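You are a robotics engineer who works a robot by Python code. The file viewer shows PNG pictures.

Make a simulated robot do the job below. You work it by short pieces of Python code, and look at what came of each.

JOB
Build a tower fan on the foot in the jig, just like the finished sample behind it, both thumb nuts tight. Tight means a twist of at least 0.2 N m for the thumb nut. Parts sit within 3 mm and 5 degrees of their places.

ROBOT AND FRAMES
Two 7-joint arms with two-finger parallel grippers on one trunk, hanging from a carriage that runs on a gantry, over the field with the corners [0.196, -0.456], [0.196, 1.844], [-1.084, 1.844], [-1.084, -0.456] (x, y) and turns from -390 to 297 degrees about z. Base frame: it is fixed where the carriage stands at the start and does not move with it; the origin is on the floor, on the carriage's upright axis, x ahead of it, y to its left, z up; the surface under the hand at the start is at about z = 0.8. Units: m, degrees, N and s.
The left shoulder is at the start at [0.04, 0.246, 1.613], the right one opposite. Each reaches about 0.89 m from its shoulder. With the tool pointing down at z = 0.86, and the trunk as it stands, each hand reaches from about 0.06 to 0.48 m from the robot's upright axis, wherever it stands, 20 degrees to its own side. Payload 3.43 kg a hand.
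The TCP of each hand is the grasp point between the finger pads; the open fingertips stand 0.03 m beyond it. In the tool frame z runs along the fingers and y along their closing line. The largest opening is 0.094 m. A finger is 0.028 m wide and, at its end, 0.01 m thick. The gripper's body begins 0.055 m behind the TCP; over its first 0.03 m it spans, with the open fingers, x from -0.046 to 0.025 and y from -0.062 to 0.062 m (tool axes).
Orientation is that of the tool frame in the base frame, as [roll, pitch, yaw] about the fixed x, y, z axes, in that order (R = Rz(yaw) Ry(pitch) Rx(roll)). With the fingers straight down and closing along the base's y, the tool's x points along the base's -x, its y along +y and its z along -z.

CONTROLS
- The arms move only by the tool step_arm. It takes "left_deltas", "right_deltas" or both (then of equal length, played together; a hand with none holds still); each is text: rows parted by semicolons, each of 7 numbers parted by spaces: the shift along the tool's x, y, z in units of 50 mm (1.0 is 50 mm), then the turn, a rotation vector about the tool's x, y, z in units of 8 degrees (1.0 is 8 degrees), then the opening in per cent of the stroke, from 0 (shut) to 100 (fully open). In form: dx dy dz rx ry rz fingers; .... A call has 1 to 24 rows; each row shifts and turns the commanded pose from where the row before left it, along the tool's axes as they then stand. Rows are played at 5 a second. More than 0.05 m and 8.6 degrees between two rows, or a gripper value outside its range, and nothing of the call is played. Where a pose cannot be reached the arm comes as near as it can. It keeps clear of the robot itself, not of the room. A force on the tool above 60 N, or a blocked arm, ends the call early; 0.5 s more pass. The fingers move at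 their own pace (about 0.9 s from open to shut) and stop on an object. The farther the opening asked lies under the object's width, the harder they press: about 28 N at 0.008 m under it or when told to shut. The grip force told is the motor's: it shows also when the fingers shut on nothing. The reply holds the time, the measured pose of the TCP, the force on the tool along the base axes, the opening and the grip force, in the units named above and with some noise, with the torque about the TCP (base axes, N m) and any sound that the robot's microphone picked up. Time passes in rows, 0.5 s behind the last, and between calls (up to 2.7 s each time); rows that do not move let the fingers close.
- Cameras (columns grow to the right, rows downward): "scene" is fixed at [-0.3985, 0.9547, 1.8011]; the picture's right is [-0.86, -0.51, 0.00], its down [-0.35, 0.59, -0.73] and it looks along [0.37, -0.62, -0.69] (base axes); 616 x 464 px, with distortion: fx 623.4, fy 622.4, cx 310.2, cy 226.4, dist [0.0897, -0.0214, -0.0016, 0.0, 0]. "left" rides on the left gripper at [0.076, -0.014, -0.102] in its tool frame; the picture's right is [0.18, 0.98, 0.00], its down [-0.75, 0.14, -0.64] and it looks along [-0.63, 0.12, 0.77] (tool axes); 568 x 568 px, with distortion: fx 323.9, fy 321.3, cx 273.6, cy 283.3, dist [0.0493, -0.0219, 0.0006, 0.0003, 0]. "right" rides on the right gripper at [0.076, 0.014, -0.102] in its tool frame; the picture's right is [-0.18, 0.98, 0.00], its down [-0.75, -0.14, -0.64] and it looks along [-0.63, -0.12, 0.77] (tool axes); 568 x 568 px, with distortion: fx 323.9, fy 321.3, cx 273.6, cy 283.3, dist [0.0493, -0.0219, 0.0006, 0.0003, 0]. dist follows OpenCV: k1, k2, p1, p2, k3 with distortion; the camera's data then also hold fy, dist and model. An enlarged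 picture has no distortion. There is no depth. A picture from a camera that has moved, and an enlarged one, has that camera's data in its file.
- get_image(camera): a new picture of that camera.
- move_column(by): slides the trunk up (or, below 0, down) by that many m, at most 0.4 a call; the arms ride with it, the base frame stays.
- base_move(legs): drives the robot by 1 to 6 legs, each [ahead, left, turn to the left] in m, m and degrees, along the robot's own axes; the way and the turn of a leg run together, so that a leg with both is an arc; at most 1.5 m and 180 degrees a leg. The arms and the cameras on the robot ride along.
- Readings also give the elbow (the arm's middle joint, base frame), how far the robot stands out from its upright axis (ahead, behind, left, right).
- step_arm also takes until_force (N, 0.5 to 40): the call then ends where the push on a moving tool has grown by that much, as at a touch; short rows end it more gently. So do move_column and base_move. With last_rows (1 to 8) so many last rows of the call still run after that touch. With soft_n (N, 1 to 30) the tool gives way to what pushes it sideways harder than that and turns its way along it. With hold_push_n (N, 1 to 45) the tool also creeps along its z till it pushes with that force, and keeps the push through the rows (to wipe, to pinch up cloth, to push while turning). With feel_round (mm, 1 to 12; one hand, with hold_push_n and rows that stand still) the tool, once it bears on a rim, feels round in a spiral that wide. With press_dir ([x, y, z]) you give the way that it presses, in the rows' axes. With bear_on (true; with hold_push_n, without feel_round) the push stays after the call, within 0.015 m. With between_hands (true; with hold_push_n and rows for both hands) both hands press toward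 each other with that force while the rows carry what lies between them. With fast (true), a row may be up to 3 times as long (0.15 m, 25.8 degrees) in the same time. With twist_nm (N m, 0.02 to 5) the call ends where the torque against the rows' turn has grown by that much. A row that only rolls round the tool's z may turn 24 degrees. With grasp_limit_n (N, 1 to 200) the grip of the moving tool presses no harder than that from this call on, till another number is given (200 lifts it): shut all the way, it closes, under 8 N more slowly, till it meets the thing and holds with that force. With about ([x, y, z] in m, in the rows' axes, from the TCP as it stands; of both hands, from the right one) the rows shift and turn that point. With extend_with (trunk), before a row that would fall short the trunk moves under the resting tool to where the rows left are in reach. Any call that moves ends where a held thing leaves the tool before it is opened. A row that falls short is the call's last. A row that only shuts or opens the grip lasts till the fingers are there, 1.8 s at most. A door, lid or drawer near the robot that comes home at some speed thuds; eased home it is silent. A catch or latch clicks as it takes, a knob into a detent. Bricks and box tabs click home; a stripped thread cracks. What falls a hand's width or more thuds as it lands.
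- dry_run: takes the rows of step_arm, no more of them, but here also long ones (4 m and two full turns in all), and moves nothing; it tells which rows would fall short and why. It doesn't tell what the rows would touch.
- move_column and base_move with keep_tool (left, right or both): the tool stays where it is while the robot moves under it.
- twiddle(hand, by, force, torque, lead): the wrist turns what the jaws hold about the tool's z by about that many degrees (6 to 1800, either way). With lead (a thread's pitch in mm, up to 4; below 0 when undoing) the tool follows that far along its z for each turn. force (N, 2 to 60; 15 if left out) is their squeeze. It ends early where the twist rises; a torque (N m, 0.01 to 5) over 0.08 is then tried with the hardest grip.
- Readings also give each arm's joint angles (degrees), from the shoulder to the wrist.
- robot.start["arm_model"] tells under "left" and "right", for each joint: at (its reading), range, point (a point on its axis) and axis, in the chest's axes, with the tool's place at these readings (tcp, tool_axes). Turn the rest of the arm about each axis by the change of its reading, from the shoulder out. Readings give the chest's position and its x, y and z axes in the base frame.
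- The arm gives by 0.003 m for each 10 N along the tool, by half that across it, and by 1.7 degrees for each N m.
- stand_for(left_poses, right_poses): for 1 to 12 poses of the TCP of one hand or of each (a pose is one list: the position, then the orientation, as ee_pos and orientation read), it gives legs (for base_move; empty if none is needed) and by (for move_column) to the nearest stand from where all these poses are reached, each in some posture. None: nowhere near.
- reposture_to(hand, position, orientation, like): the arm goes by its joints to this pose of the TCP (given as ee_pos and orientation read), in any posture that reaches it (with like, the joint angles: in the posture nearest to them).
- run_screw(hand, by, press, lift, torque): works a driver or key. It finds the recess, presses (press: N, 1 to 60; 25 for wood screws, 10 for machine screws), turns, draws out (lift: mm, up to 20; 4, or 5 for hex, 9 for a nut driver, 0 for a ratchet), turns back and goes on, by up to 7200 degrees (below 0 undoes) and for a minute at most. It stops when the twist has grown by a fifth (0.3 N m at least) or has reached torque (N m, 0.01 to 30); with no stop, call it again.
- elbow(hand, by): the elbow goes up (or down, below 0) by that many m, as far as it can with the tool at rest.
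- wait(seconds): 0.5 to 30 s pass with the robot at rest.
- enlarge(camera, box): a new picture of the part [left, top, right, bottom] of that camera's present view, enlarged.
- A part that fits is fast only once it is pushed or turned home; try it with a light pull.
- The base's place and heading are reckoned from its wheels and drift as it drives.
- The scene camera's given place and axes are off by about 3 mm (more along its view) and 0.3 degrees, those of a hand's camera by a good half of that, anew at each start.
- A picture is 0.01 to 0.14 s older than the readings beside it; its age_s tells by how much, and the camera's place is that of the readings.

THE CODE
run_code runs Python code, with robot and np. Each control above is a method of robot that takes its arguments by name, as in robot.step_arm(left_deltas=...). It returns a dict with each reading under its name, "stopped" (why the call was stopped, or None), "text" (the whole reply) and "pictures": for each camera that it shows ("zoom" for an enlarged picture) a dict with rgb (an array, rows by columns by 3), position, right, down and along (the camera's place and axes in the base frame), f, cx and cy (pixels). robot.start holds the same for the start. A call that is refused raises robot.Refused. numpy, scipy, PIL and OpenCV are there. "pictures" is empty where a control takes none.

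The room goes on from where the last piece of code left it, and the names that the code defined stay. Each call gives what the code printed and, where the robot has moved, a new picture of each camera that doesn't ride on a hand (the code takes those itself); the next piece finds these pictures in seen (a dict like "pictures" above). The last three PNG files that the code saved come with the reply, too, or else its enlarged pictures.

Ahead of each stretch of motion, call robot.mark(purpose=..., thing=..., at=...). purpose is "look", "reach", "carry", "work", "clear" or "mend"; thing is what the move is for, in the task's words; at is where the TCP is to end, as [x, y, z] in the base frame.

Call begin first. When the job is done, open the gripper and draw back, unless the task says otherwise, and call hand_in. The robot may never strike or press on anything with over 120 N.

Request:
begin()

```text
The code runs in /workdir/runs/start0.
time_s: 0.0
left_ee_pos: [0.4942, 0.1105, 1.1502]
left_orientation: [-179.9, -0.1, 180.0]
left_ft_force: [0.1, 1.0, 0.6]
left_moment: [0.0, 0.01, -0.04]
left_opening: 0.0939
left_grasp_force: 0.1
left_joint angles: [13.9, -4.1, -16.0, 88.0, -0.1, -102.5, 16.7]
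left_elbow: [0.1508, 0.2153, 1.2937]
right_ee_pos: [0.4671, -0.2868, 1.1285]
right_orientation: [-180.0, 0.1, -180.0]
right_ft_force: [-0.4, 0.3, 0.6]
right_moment: [-0.02, 0.01, -0.02]
right_opening: 0.0939
right_grasp_force: 0.0
right_joint angles: [6.4, 0.9, 4.9, 94.5, 1.6, -101.0, -6.5]
right_elbow: [0.1096, -0.2541, 1.28]
trunk travel left (down, up): [-0.766, 0.015]
robot x, y, heading: [0.0017, 0.0036, -0.3]
stands out: [0.543, 0.094, 0.307, 0.349]
chest position: [0.0001, -0.0005, 1.6137]
chest axes: [[1.0, 0.0, 0.0], [0.0, 1.0, 0.0], [0.0, 0.0, 1.0]]
at 0 s; pictures: scene
```

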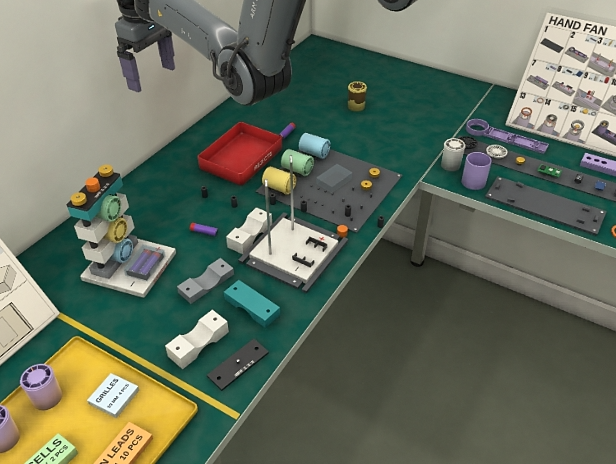

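```python
import numpy as np, cv2
from PIL import Image
print(robot.start.keys())
print(robot.start['arm_model'])
def save(p,name,scale=1):
    im=Image.fromarray(p['rgb'])
    if scale!=1: im=im.resize((int(im.width*scale),int(im.height*scale)),Image.LANCZOS)
    im.save(name)
r=robot.enlarge(camera='scene',box=[55,150,195,305]); print(r['text']); Zs=r['pictures']['zoom']; save(Zs,'a.png')
r=robot.enlarge(camera='scene',box=[180,120,410,300]); Zj=r['pictures']['zoom']; save(Zj,'b.png')
r=robot.enlarge(camera='scene',box=[150,240,310,400]); Zp=r['pictures']['zoom']; save(Zp,'c.png')
print({k:(v if k!='rgb' else v.shape) for k,v in Zs.items()})
```

```text
dict_keys(['stopped', 'text', 'time_s', 'left_ee_pos', 'left_orientation', 'left_ft_force', 'left_moment', 'left_opening', 'left_grasp_force', 'left_joint angles', 'left_elbow', 'right_ee_pos', 'right_orientation', 'right_ft_force', 'right_moment', 'right_opening', 'right_grasp_force', 'right_joint angles', 'right_elbow', 'trunk travel left (down, up)', 'robot x, y, heading', 'stands out', 'chest position', 'chest axes', 'pictures', 'arm_model'])
{'left': {'at': [13.9, -4.11, -16.04, 88.02, -0.12, -102.51, 16.67], 'range': [[-66.0, 170.0], [-23.0, 147.0], [-147.0, 147.0], [2.0, 144.0], [-84.0, 84.0], [-115.0, 115.0], [-172.0, 172.0]], 'point': [[0.04, 0.1732, 0.0], [0.04, 0.2462, 0.0], [0.0644, 0.2389, -0.0984], [0.1502, 0.2133, -0.3202], [0.4216, 0.1327, -0.2894], [0.4947, 0.1108, -0.2725], [0.4947, 0.1108, -0.3275]], 'axis': [[0.0, -1.0, 0.0], [0.9707, 0.0, 0.2403], [-0.2397, 0.0717, 0.9682], [-0.2848, -0.9586, 0.0005], [-0.2075, 0.0621, 0.9763], [-0.2868, -0.958, 0.0], [0.0, 0.0, 1.0]], 'slides': [False, False, False, False, False, False, False], 'tcp': [0.4947, 0.1108, -0.4625], 'tool_axes': [[-1.0, 0.0, 0.0], [0.0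, 1.0, 0.0], [0.0, 0.0, -1.0]]}, 'right': {'at': [6.42, 0.86, 4.9, 94.49, 1.59, -100.96, -6.53], 'range': [[-66.0, 170.0], [-23.0, 147.0], [-147.0, 147.0], [2.0, 144.0], [-84.0, 84.0], [-115.0, 115.0], [-172.0, 172.0]], 'point': [[0.04, -0.1732, 0.0], [0.04, -0.2462, 0.0], [0.0514, -0.2477, -0.101], [0.1088, -0.2539, -0.3331], [0.3916, -0.2784, -0.31], [0.4678, -0.2871, -0.2952], [0.4678, -0.2871, -0.3502]], 'axis': [[0.0, -1.0, 0.0], [-0.9937, 0.0, -0.1118], [0.1118, -0.015, -0.9936], [-0.0866, -0.9962, 0.0053], [0.1889, -0.0216, -0.9818], [-0.1137, -0.9935, 0.0], [0.0, 0.0, -1.0]], 'slides': [False, False, False, False, False, False, False], 'tcp': [0.4678, -0.2871, -0.4852], 'tool_axes': [[-1.0, 0.0, 0.0], [0.0, 1.0, 0.0], [0.0, 0.0, -1.0]]}}
2.99 times; it has an f, cx and cy of its own
{'position': array([-0.3985,  0.9547,  1.8011]), 'right': array([-0.8577, -0.5142,  0.    ]), 'down': array([-0.3527,  0.5883, -0.7277]), 'along': array([ 0.3742, -0.6241, -0.6859]), 'f': 1862.8, 'cx': 855.1, 'cy': 227.4, 'age_s': 0.06, 'rgb': (462, 616, 3)}
at 0 s; pictures: a.png, b.png, c.png
```

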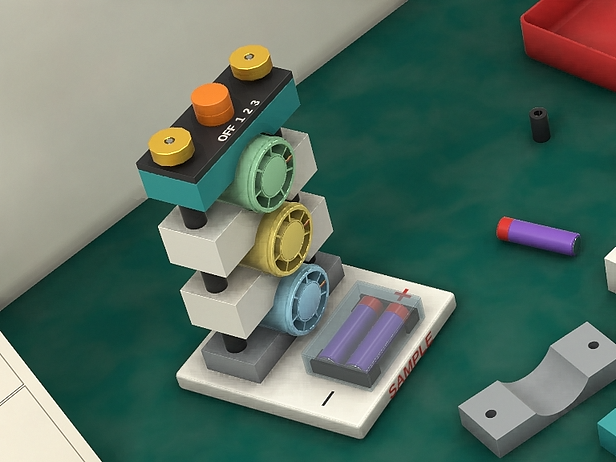

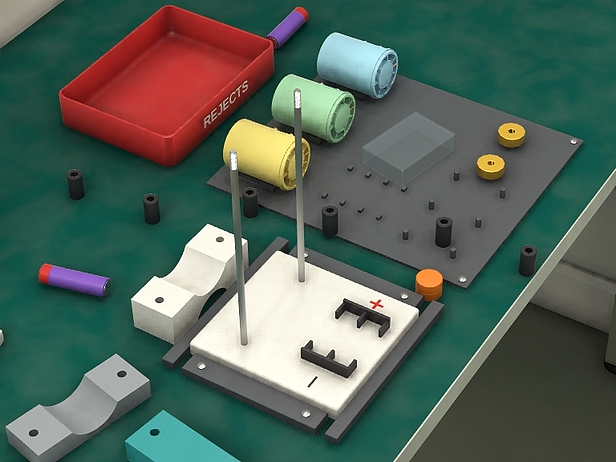

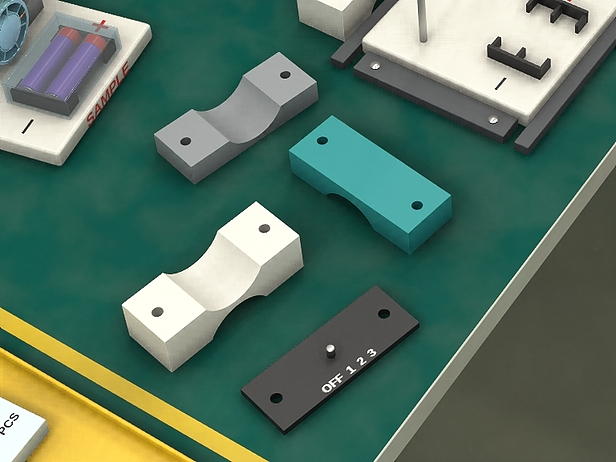

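```python
r=robot.get_image(camera='left'); L0=r['pictures']['left']; save(L0,'a.png',1.6)
r=robot.get_image(camera='right'); R0=r['pictures']['right']; save(R0,'b.png',1.6)
print({k:(v if k!='rgb' else v.shape) for k,v in L0.items()})
print({k:(v if k!='rgb' else v.shape) for k,v in R0.items()})
r=robot.enlarge(camera='scene',box=[60,160,150,280]); Z=r['pictures']['zoom']; save(Z,'c.png',1.7); print(r['text'])
S0=robot.start['pictures']['scene']
print({k:(v if k!='rgb' else v.shape) for k,v in S0.items()})
```

```text
{'position': array([0.4186, 0.0966, 1.2527]), 'right': array([-1.838e-01,  9.830e-01, -5.000e-04]), 'down': array([0.7536, 0.1413, 0.642 ]), 'along': array([ 0.6311,  0.1176, -0.7667]), 'f': 323.9, 'cx': 273.6, 'cy': 283.3, 'fy': 321.3, 'dist': array([ 0.0493, -0.0219,  0.0006,  0.0003,  0.    ]), 'model': 'radial', 'age_s': 0.05, 'rgb': (568, 568, 3)}
{'position': array([ 0.3924, -0.272 ,  1.2319]), 'right': array([1.823e-01, 9.832e-01, 8.000e-04]), 'down': array([ 0.7531, -0.1402,  0.6428]), 'along': array([ 0.6322, -0.1166, -0.766 ]), 'f': 323.9, 'cx': 273.6, 'cy': 283.3, 'fy': 321.3, 'dist': array([ 0.0493, -0.0219,  0.0006,  0.0003,  0.    ]), 'model': 'radial', 'age_s': 0.019, 'rgb': (568, 568, 3)}
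3.87 times; it has an f, cx and cy of its own
{'position': array([-0.3985,  0.9547,  1.8011]), 'right': array([-0.8577, -0.5142,  0.    ]), 'down': array([-0.3527,  0.5883, -0.7277]), 'along': array([ 0.3742, -0.6241, -0.6859]), 'f': 623.4, 'cx': 310.2, 'cy': 226.4, 'fy': 622.4, 'dist': array([ 0.0897, -0.0214, -0.0016,  0.    ,  0.    ]), 'model': 'radial', 'age_s': 0.06, 'rgb': (464, 616, 3)}
at 0 s; pictures: a.png, b.png, c.png
```

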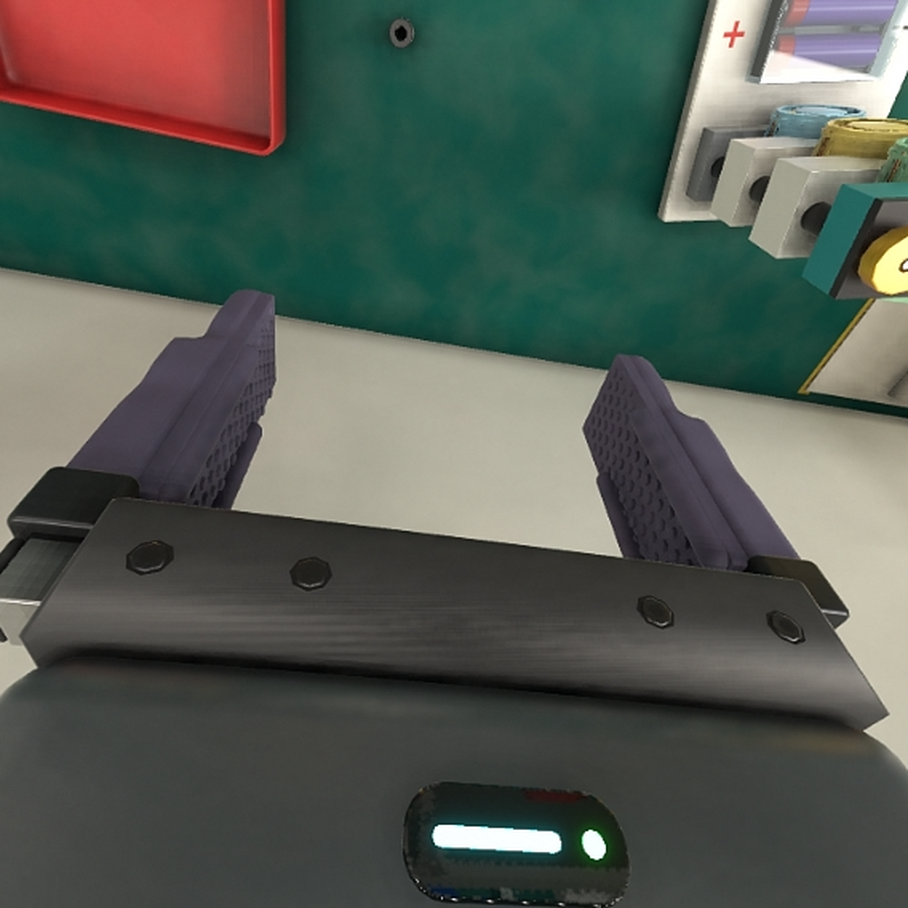

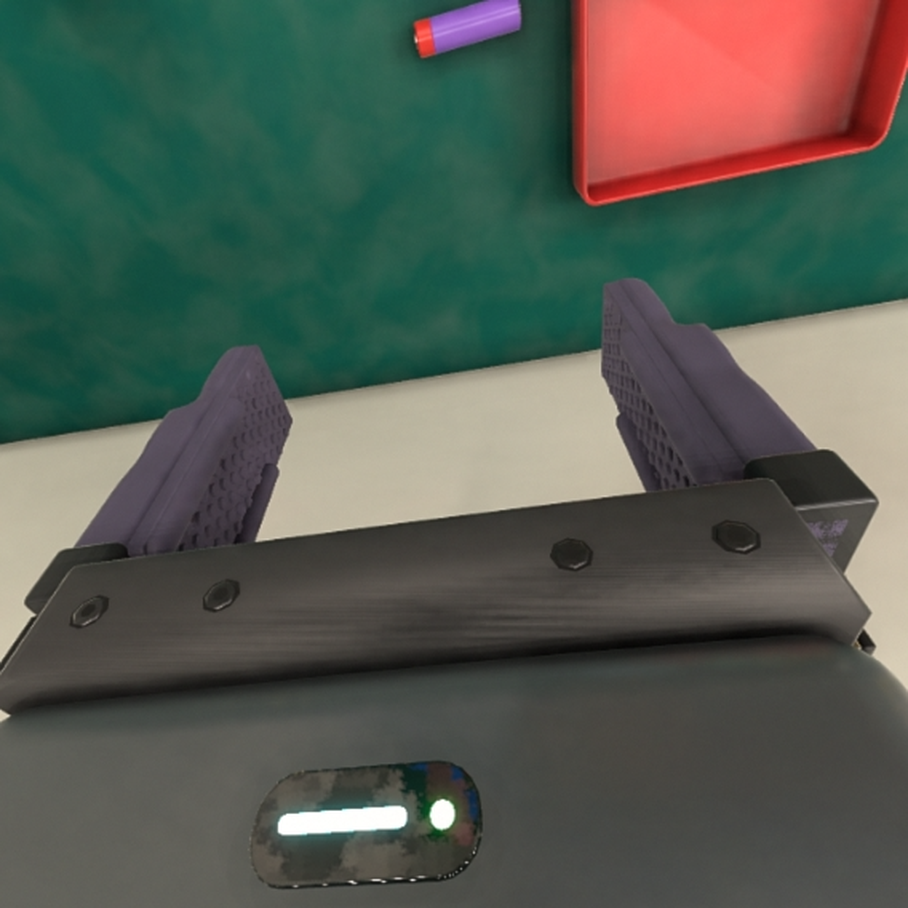

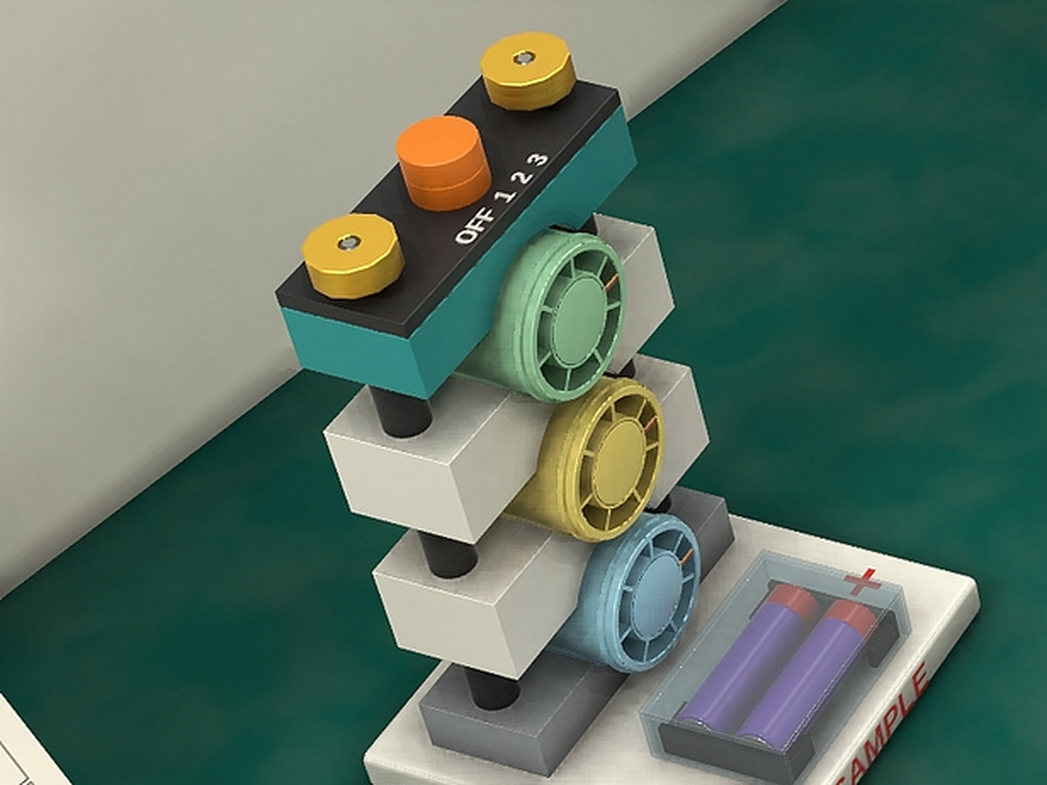

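```python
def ray(p,u,v):
    f=p['f']; fy=p.get('fy',f)
    if 'dist' in p and p['dist'] is not None:
        K=np.array([[f,0,p['cx']],[0,fy,p['cy']],[0,0,1.]])
        x,y=cv2.undistortPoints(np.array([[[u,v]]],float),K,np.array(p['dist'],float))[0,0]
    else: x=(u-p['cx'])/f; y=(v-p['cy'])/fy
    d=x*np.array(p['right'])+y*np.array(p['down'])+np.array(p['along'])
    return np.array(p['position'],float),d/np.linalg.norm(d)
def onz(p,u,v,z):
    o,d=ray(p,u,v); return o+d*(z-o[2])/d[2]
def proj(p,X):
    X=np.atleast_2d(np.array(X,float))-np.array(p['position'])
    c=np.stack([X@np.array(p['right']),X@np.array(p['down']),X@np.array(p['along'])],1)
    f=p['f']; fy=p.get('fy',f)
    x=c[:,0]/c[:,2]; y=c[:,1]/c[:,2]
    if 'dist' in p and p['dist'] is not None:
        k1,k2,p1,p2,k3=p['dist']; r2=x*x+y*y; k=1+k1*r2+k2*r2*r2+k3*r2**3
        x,y=x*k+2*p1*x*y+p2*(r2+2*x*x), y*k+p1*(r2+2*y*y)+2*p2*x*y
    return np.stack([p['cx']+f*x,p['cy']+fy*y],1)
def tri(obs):
    A=np.zeros((3,3)); b=np.zeros(3)
    for p,u,v in obs:
        o,d=ray(p,u,v); M=np.eye(3)-np.outer(d,d); A+=M; b+=M@o
    X=np.linalg.solve(A,b)
    res=[np.linalg.norm(np.cross(X-ray(p,u,v)[0],ray(p,u,v)[1])) for p,u,v in obs]
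    return X,res
def zoom(cam,box,n=1):
    ps=[robot.enlarge(camera=cam,box=list(map(int,box)))['pictures']['zoom'] for i in range(n)]
    p=dict(ps[0]); p['rgb']=np.mean([q['rgb'].astype(float) for q in ps],0).round().astype(np.uint8); return p
ZZ={}
ZZ['barrels']=zoom('scene',[250,122,352,199],3); save(ZZ['barrels'],'a.png',2)
ZZ['mat']=zoom('scene',[305,152,407,229],3); save(ZZ['mat'],'b.png',2)
ZZ['jig']=zoom('scene',[243,212,345,289],3); save(ZZ['jig'],'c.png',2)
```

```text
at 0 s; pictures: a.png, b.png, c.png
```

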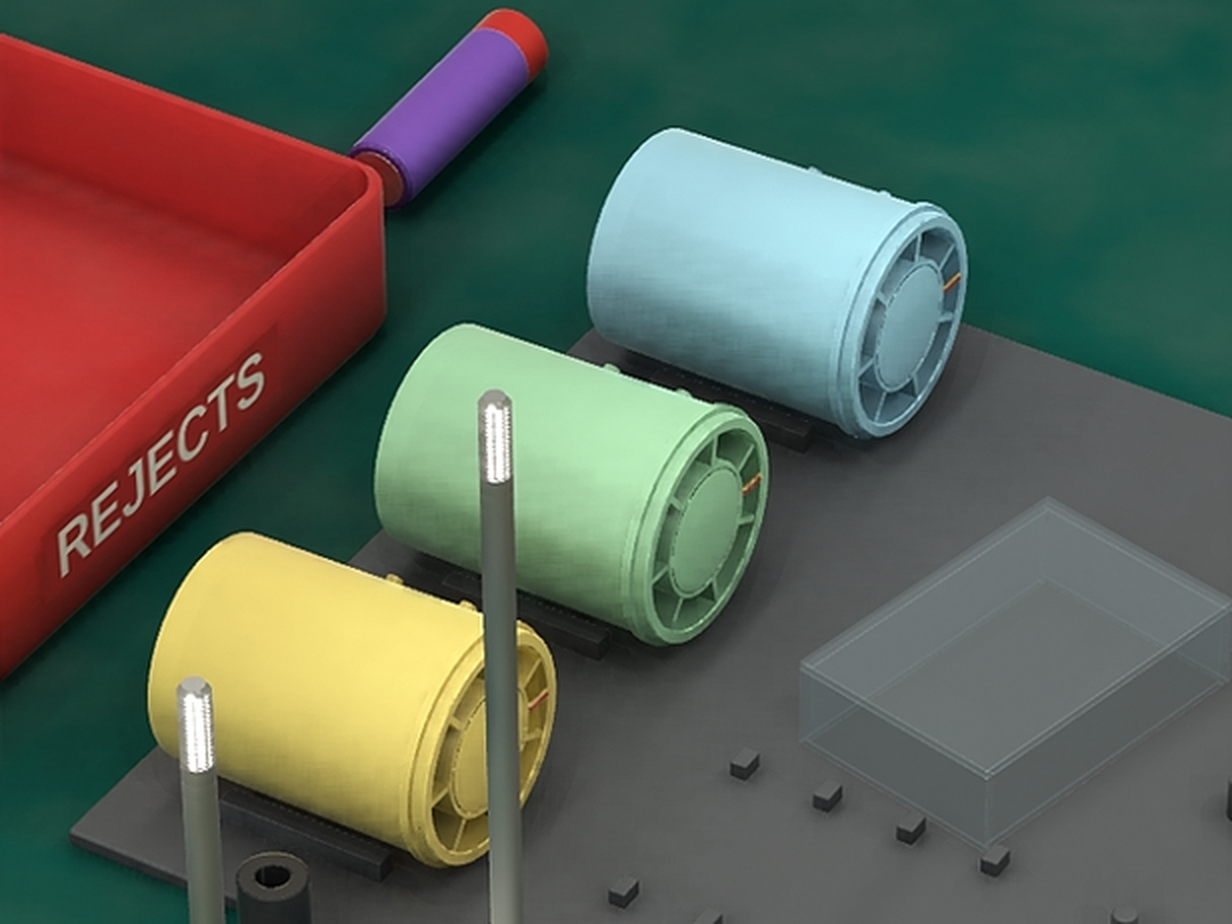

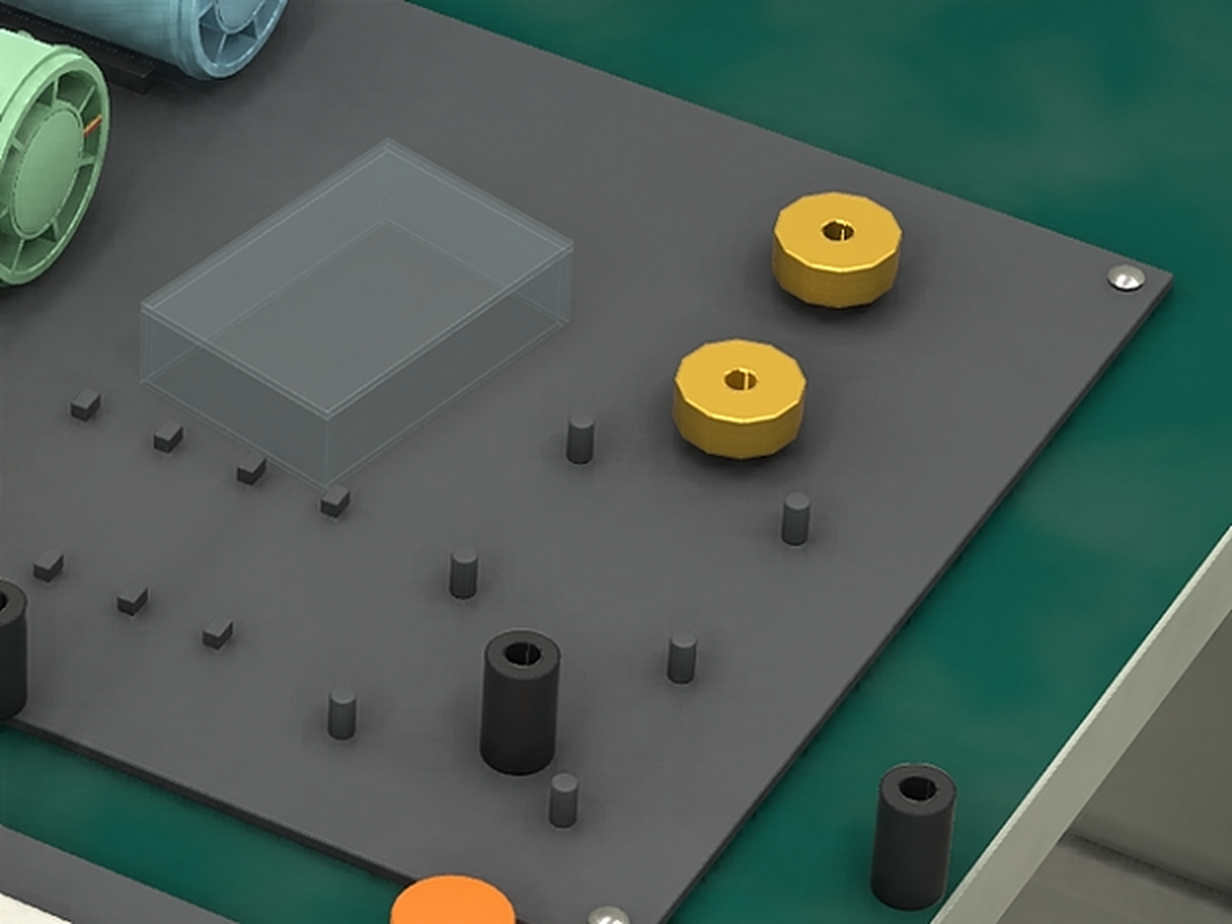

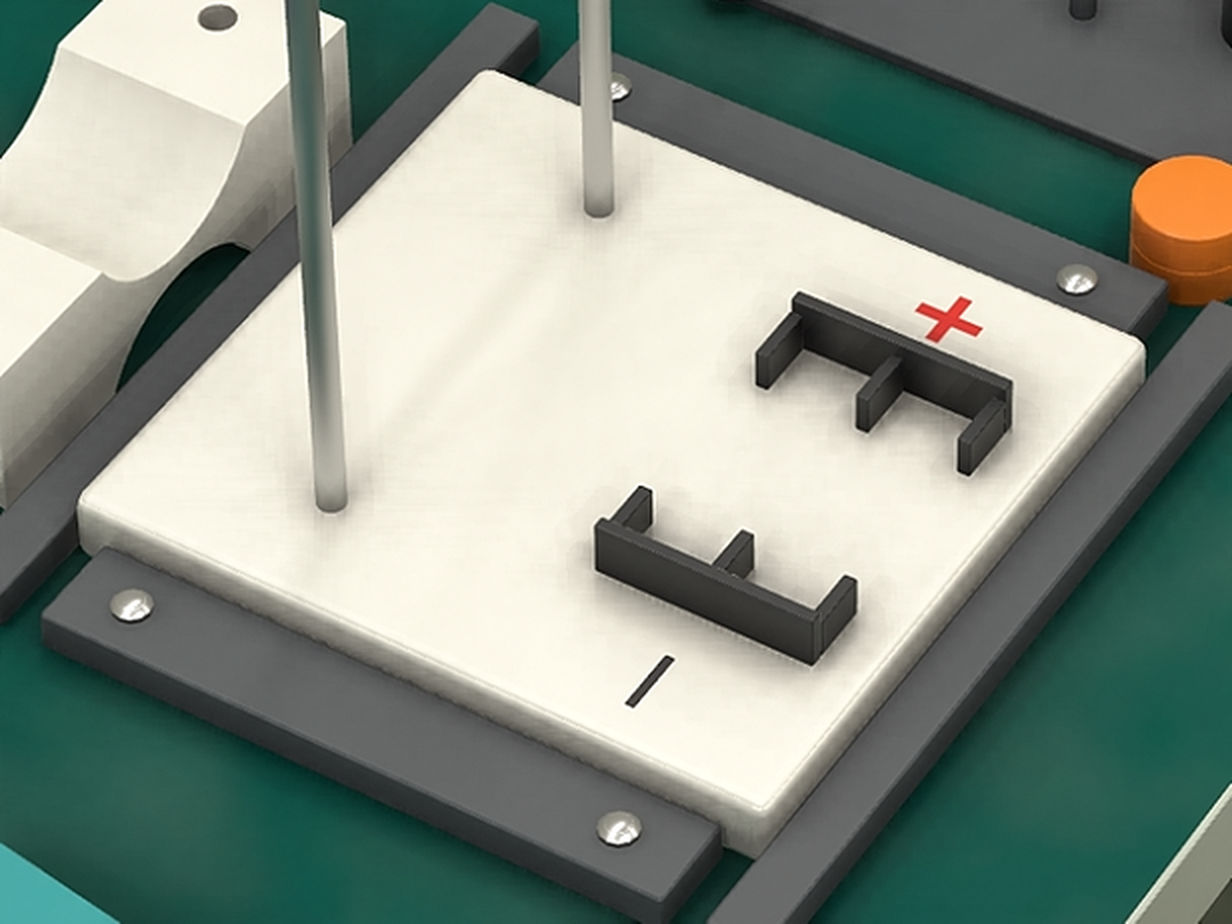

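```python
ZZ['grey']=zoom('scene',[172,245,284,329],3); save(ZZ['grey'],'a.png',2)
ZZ['plate']=zoom('scene',[160,305,274,391],3); save(ZZ['plate'],'b.png',2)
ZZ['white']=zoom('scene',[184,180,286,257],3); save(ZZ['white'],'c.png',2)
```

```text
at 0 s; pictures: a.png, b.png, c.png
```

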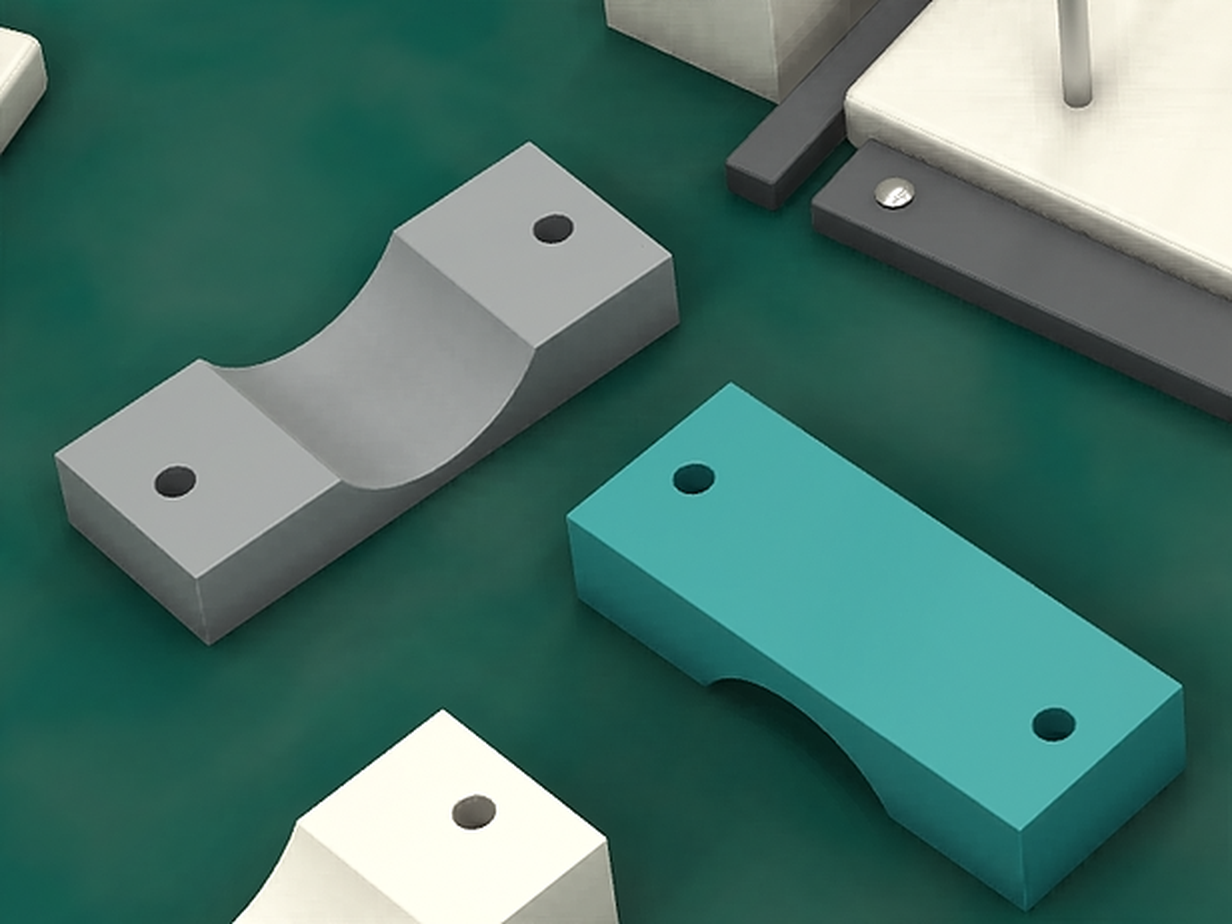

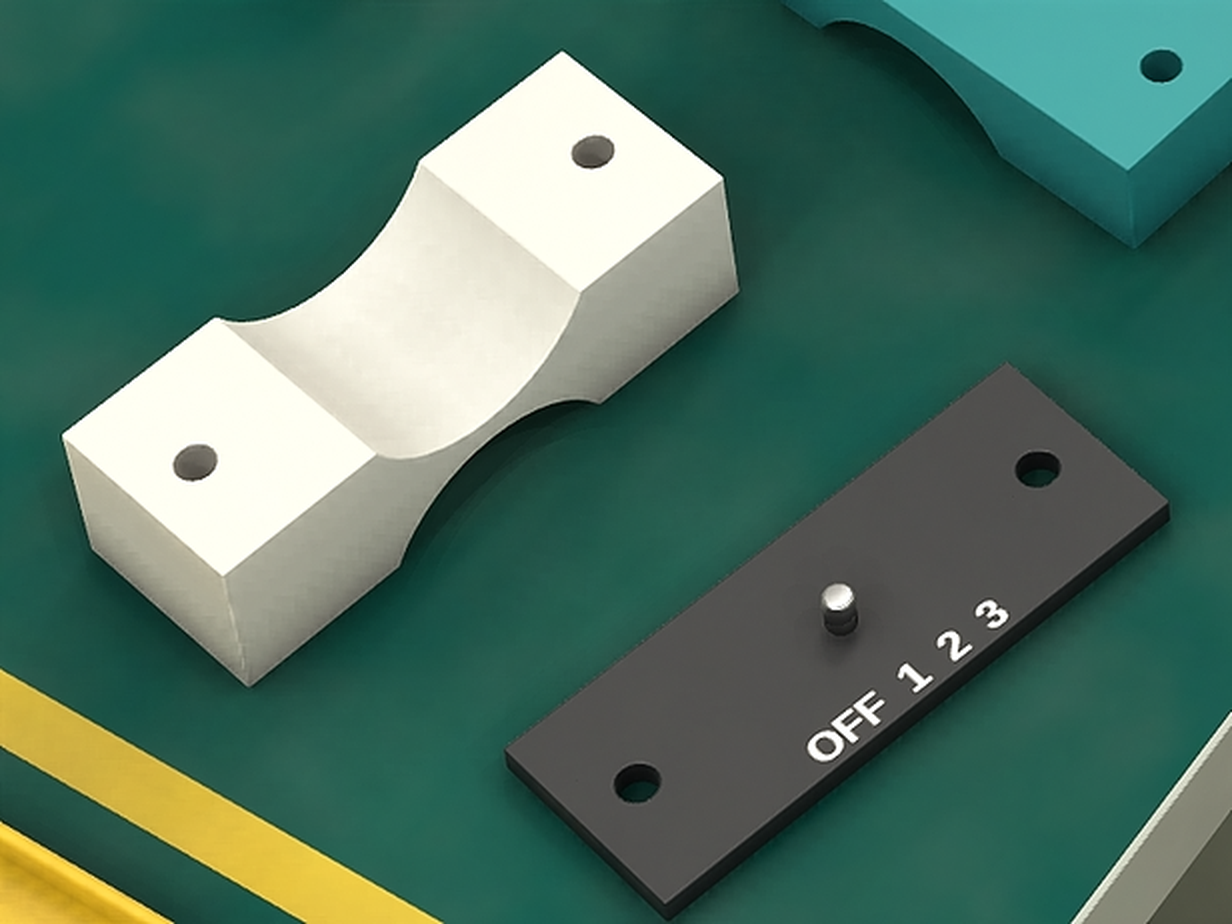

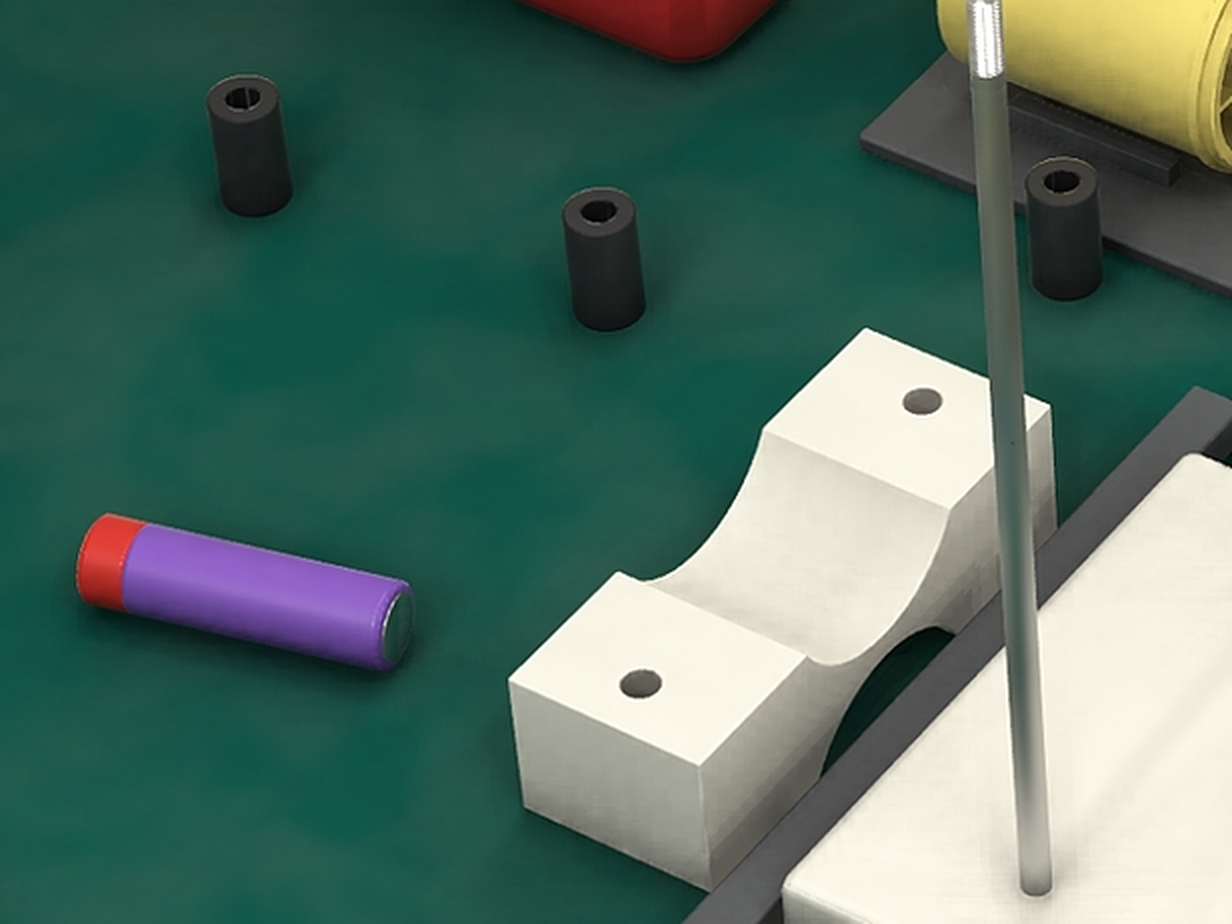

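```python
ZZ['stop']=zoom('scene',[56,158,158,235],3); save(ZZ['stop'],'a.png',2)
ZZ['sbot']=zoom('scene',[76,223,178,300],3); save(ZZ['sbot'],'b.png',2)
ZZ['sL']=zoom('left',[388,0,568,200],3); save(ZZ['sL'],'c.png',2)
```

```text
at 0 s; pictures: a.png, b.png, c.png
```

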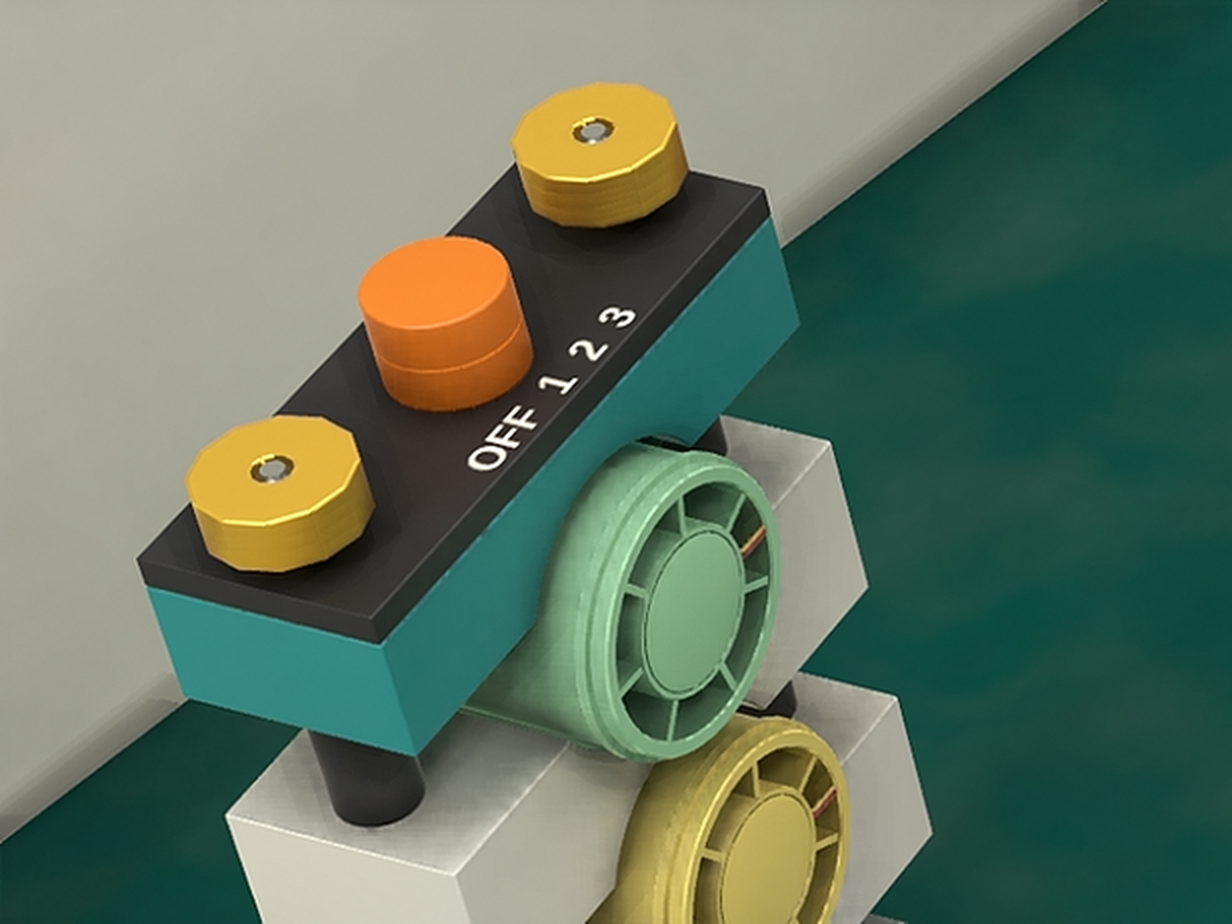

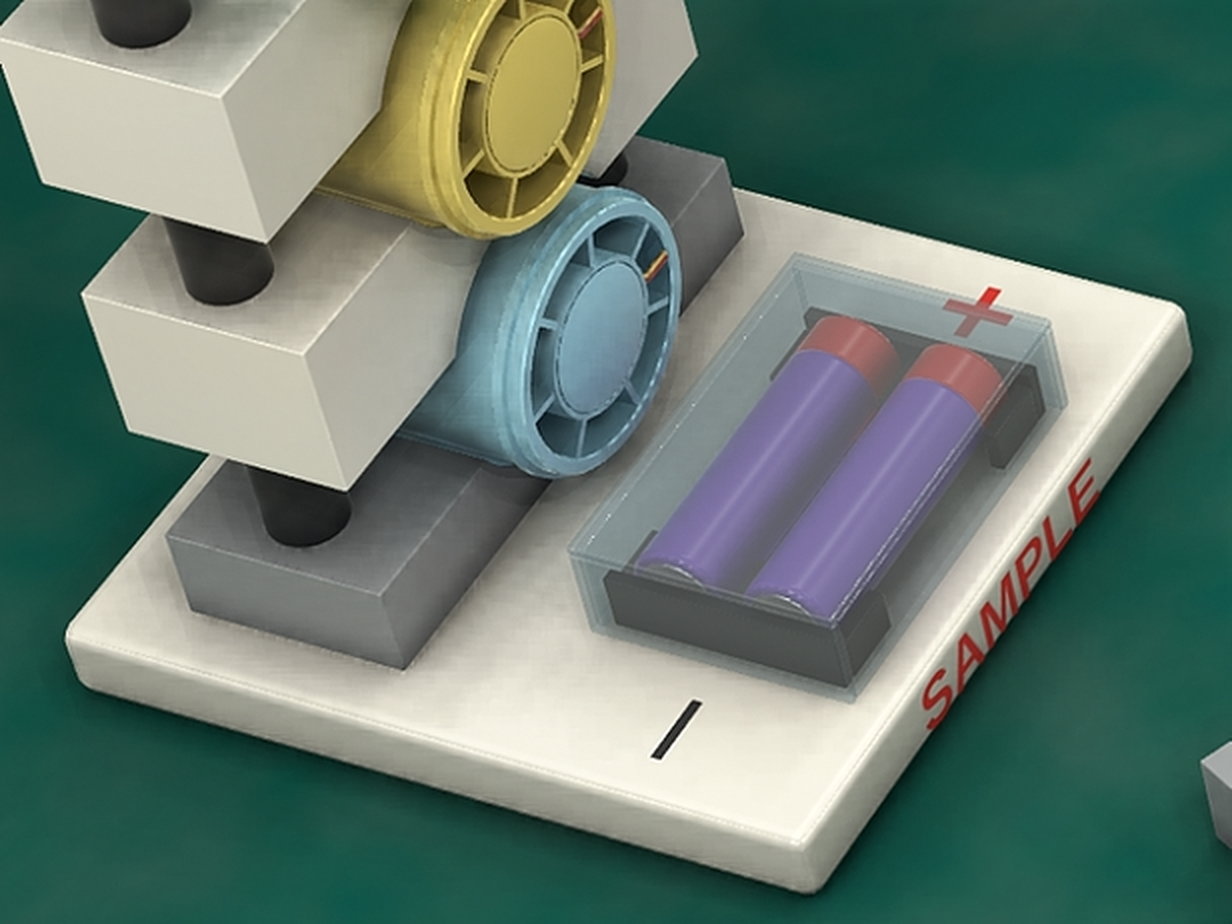

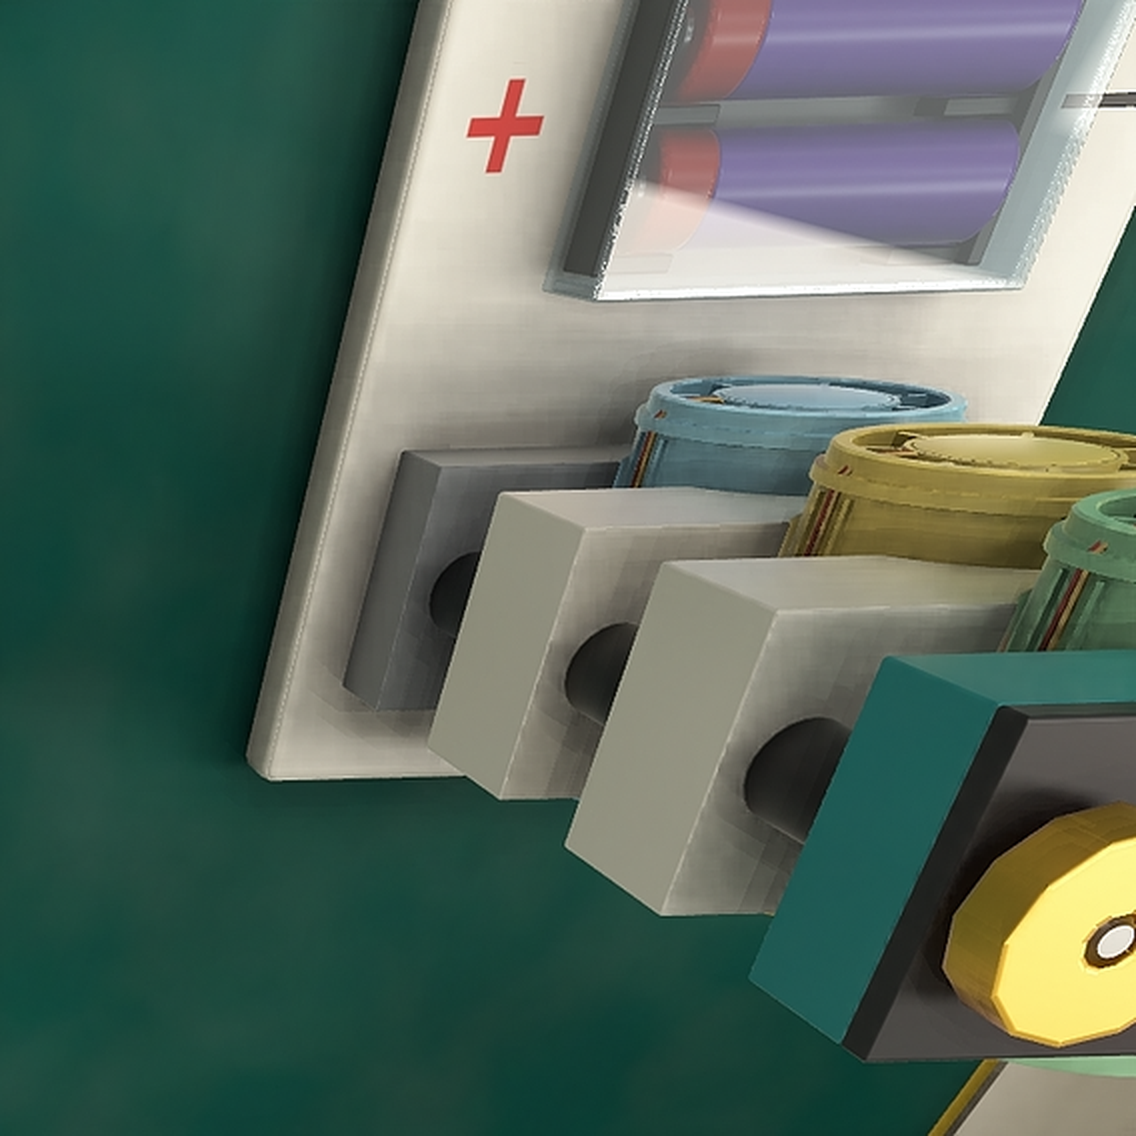

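```python
np.set_printoptions(precision=4,suppress=True,linewidth=160)
def P(k,u,v,s=2): 
    p=ZZ[k] if isinstance(k,str) else k
    return (p,(u+.5)/s-.5,(v+.5)/s-.5)
pts={'plus':[P('sbot',977,311),P('sL',505,125)],
'rodtop':[P('stop',593,131),P('sL',1115,940)],
'platetop':[P('stop',765,188),P('sL',1027,717)],
'tealtop':[P('stop',772,217),P('sL',1000,706)],
'tealbot':[P('stop',799,323),P('sL',888,658)],
'w2top':[P('stop',829,440),P('sL',778,612)],
'w2bot':[P('stop',868,585),P('sL',663,562)],
'w1top':[P('stop',895,696),P('sL',582,528)],
'w1bot':[P('stop',932,832),P('sL',500,493)],
'gtop':[P('sbot',724,157),P('sL',442,465)],
'gbot':[P('sbot',746,235),P('sL',402,452)],
'covtop':[P('sbot',797,254),P('sL',597,298)]}
for k,o in pts.items():
    X,res=tri(o); print(k,X,np.array(res)*1000)
X,res=tri([P('white',243,97),(L0,401/1.6,33/1.6)]); print('spacer top',X,res)
```

```text
plus [0.3945 0.2889 0.8095] [0.6721 0.6721]
rodtop [0.4641 0.3125 1.0225] [0.2983 0.2983]
platetop [0.4451 0.2962 1.0069] [0.2572 0.2572]
tealtop [0.4451 0.2966 1.001 ] [0.4665 0.4665]
tealbot [0.4452 0.2964 0.9775] [0.2476 0.2476]
w2top [0.4455 0.2962 0.9507] [0.0359 0.0359]
w2bot [0.4455 0.296  0.9168] [0.0091 0.0091]
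w1top [0.4458 0.2958 0.8897] [0.4125 0.4125]
w1bot [0.4457 0.2959 0.8562] [0.1877 0.1877]
gtop [0.4455 0.2959 0.8296] [0.5463 0.5463]
gbot [0.4458 0.2959 0.8092] [0.0575 0.0575]
covtop [0.4154 0.3094 0.8313] [0.3115 0.3115]
spacer top [0.4328 0.0752 0.8172] [np.float64(0.0005438222535003123), np.float64(0.0005438222535004079)]
at 0 s; pictures: none, as the robot has not moved
```

```python
def vert(p,u,v,X):
    # z at which the ray passes nearest to the vertical through X
    o,d=ray(p,u,v); t=((X[:2]-o[:2])@d[:2])/(d[:2]@d[:2]); Y=o+t*d
    return Y[2],np.linalg.norm(Y[:2]-X[:2])
def G(k,u,v,z): return onz(*P(k,u,v),z)
zf=0.8095
for nm,a,b in [('sample near corner',('sbot',805,845),('sbot',813,893)),('sample left',('sbot',67,637),('sbot',82,686)),('jig near',('jig',763,808),('jig',760,857))]:
    X=G(*a,zf); print(nm,X,vert(*P(*b),X))
for zt in (0.7975,):
  print('table',zt)
  for nm,a,b in [('grey',('grey',208,645),('grey',198,577)),('grey',('grey',680,322),('grey',672,255)),('teal',('grey',1027,912),('grey',1021,829)),('whiteA',('plate',249,687),('plate',224,575)),('whiteA',('plate',739,292),('plate',723,177)),('whiteB',('white',525,806),('white',509,681)),('plate',('plate',669,921),('plate',668,902)),('spacer',('white',255,194),('white',243,97)),('spacer',('mat',909,882),('mat',917,788))]:
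    X=G(*a,zt); z,e=vert(*P(*b),X); print(nm,X,round((z-zt)*1000,1),round(e*1000,2))
print('rods base',G('jig',598,207,zf),G('jig',331,502,zf))
A=G('jig',598,207,zf);B=G('jig',331,502,zf); print(np.linalg.norm(A-B), vert(*P('barrels',495,398),A), vert(*P('barrels',195,686),B))
print('sample rods',G('stop',593,131,1.0225),G('stop',271,469,1.0225))
print('jig foot corners',[G('jig',*q,zf) for q in [(486,68),(1147,345),(765,812),(78,502)]])
print('sample foot corners',[G('sbot',*q,zf) for q in [(1185,305),(805,848),(64,636)]])
```

```text
sample near corner [0.3343 0.404  0.8095] (np.float64(0.7971072263937664), np.float64(0.0008690423297997143))
sample left [0.4797 0.4347 0.8095] (np.float64(0.7967459513528743), np.float64(0.0005020678913743101))
jig near [0.0651 0.1976 0.8095] (np.float64(0.7964253301069244), np.float64(0.0005924702654300006))
table 0.7975
grey [0.2407 0.3687 0.7975] 19.5 0.69
grey [0.2128 0.2562 0.7975] 19.4 0.06
teal [0.0732 0.3413 0.7975] 24.2 0.11
whiteA [0.1532 0.5003 0.7975] 33.5 0.38
whiteA [0.1305 0.3869 0.7975] 34.0 0.14
whiteB [0.2743 0.1967 0.7975] 33.0 0.02
plate [0.0618 0.5001 0.7975] 5.7 0.39
spacer [0.4283 0.0815 0.7975] 25.9 0.55
spacer [ 0.0093 -0.0459  0.7975] 24.9 0.37
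rods base [0.1726 0.0816 0.8095] [0.1728 0.174  0.8095]
0.0924113277641802 (np.float64(1.0213003317965503), np.float64(0.0007858445824209899)) (np.float64(1.0215355553724805), np.float64(0.0008358652134901305))
sample rods [0.4637 0.3125 1.0225] [0.4454 0.4027 1.0225]
jig foot corners [array([0.2125, 0.0593, 0.8095]), array([0.0635, 0.0603, 0.8095]), array([0.0643, 0.1983, 0.8095]), array([0.2129, 0.198 , 0.8095])]
sample foot corners [array([0.363 , 0.2681, 0.8095]), array([0.3338, 0.4045, 0.8095]), array([0.4803, 0.4348, 0.8095])]
at 0 s; pictures: none, as the robot has not moved
```

```python
ZZ['grip']=zoom('scene',[90,0,230,105],3); save(ZZ['grip'],'a.png',2)
ZZ['arm']=zoom('scene',[100,0,440,130],2); save(ZZ['arm'],'b.png',2)
ZZ['knob']=zoom('scene',[290,185,392,262],3); save(ZZ['knob'],'c.png',2)
```

```text
at 0 s; pictures: a.png, b.png, c.png
```

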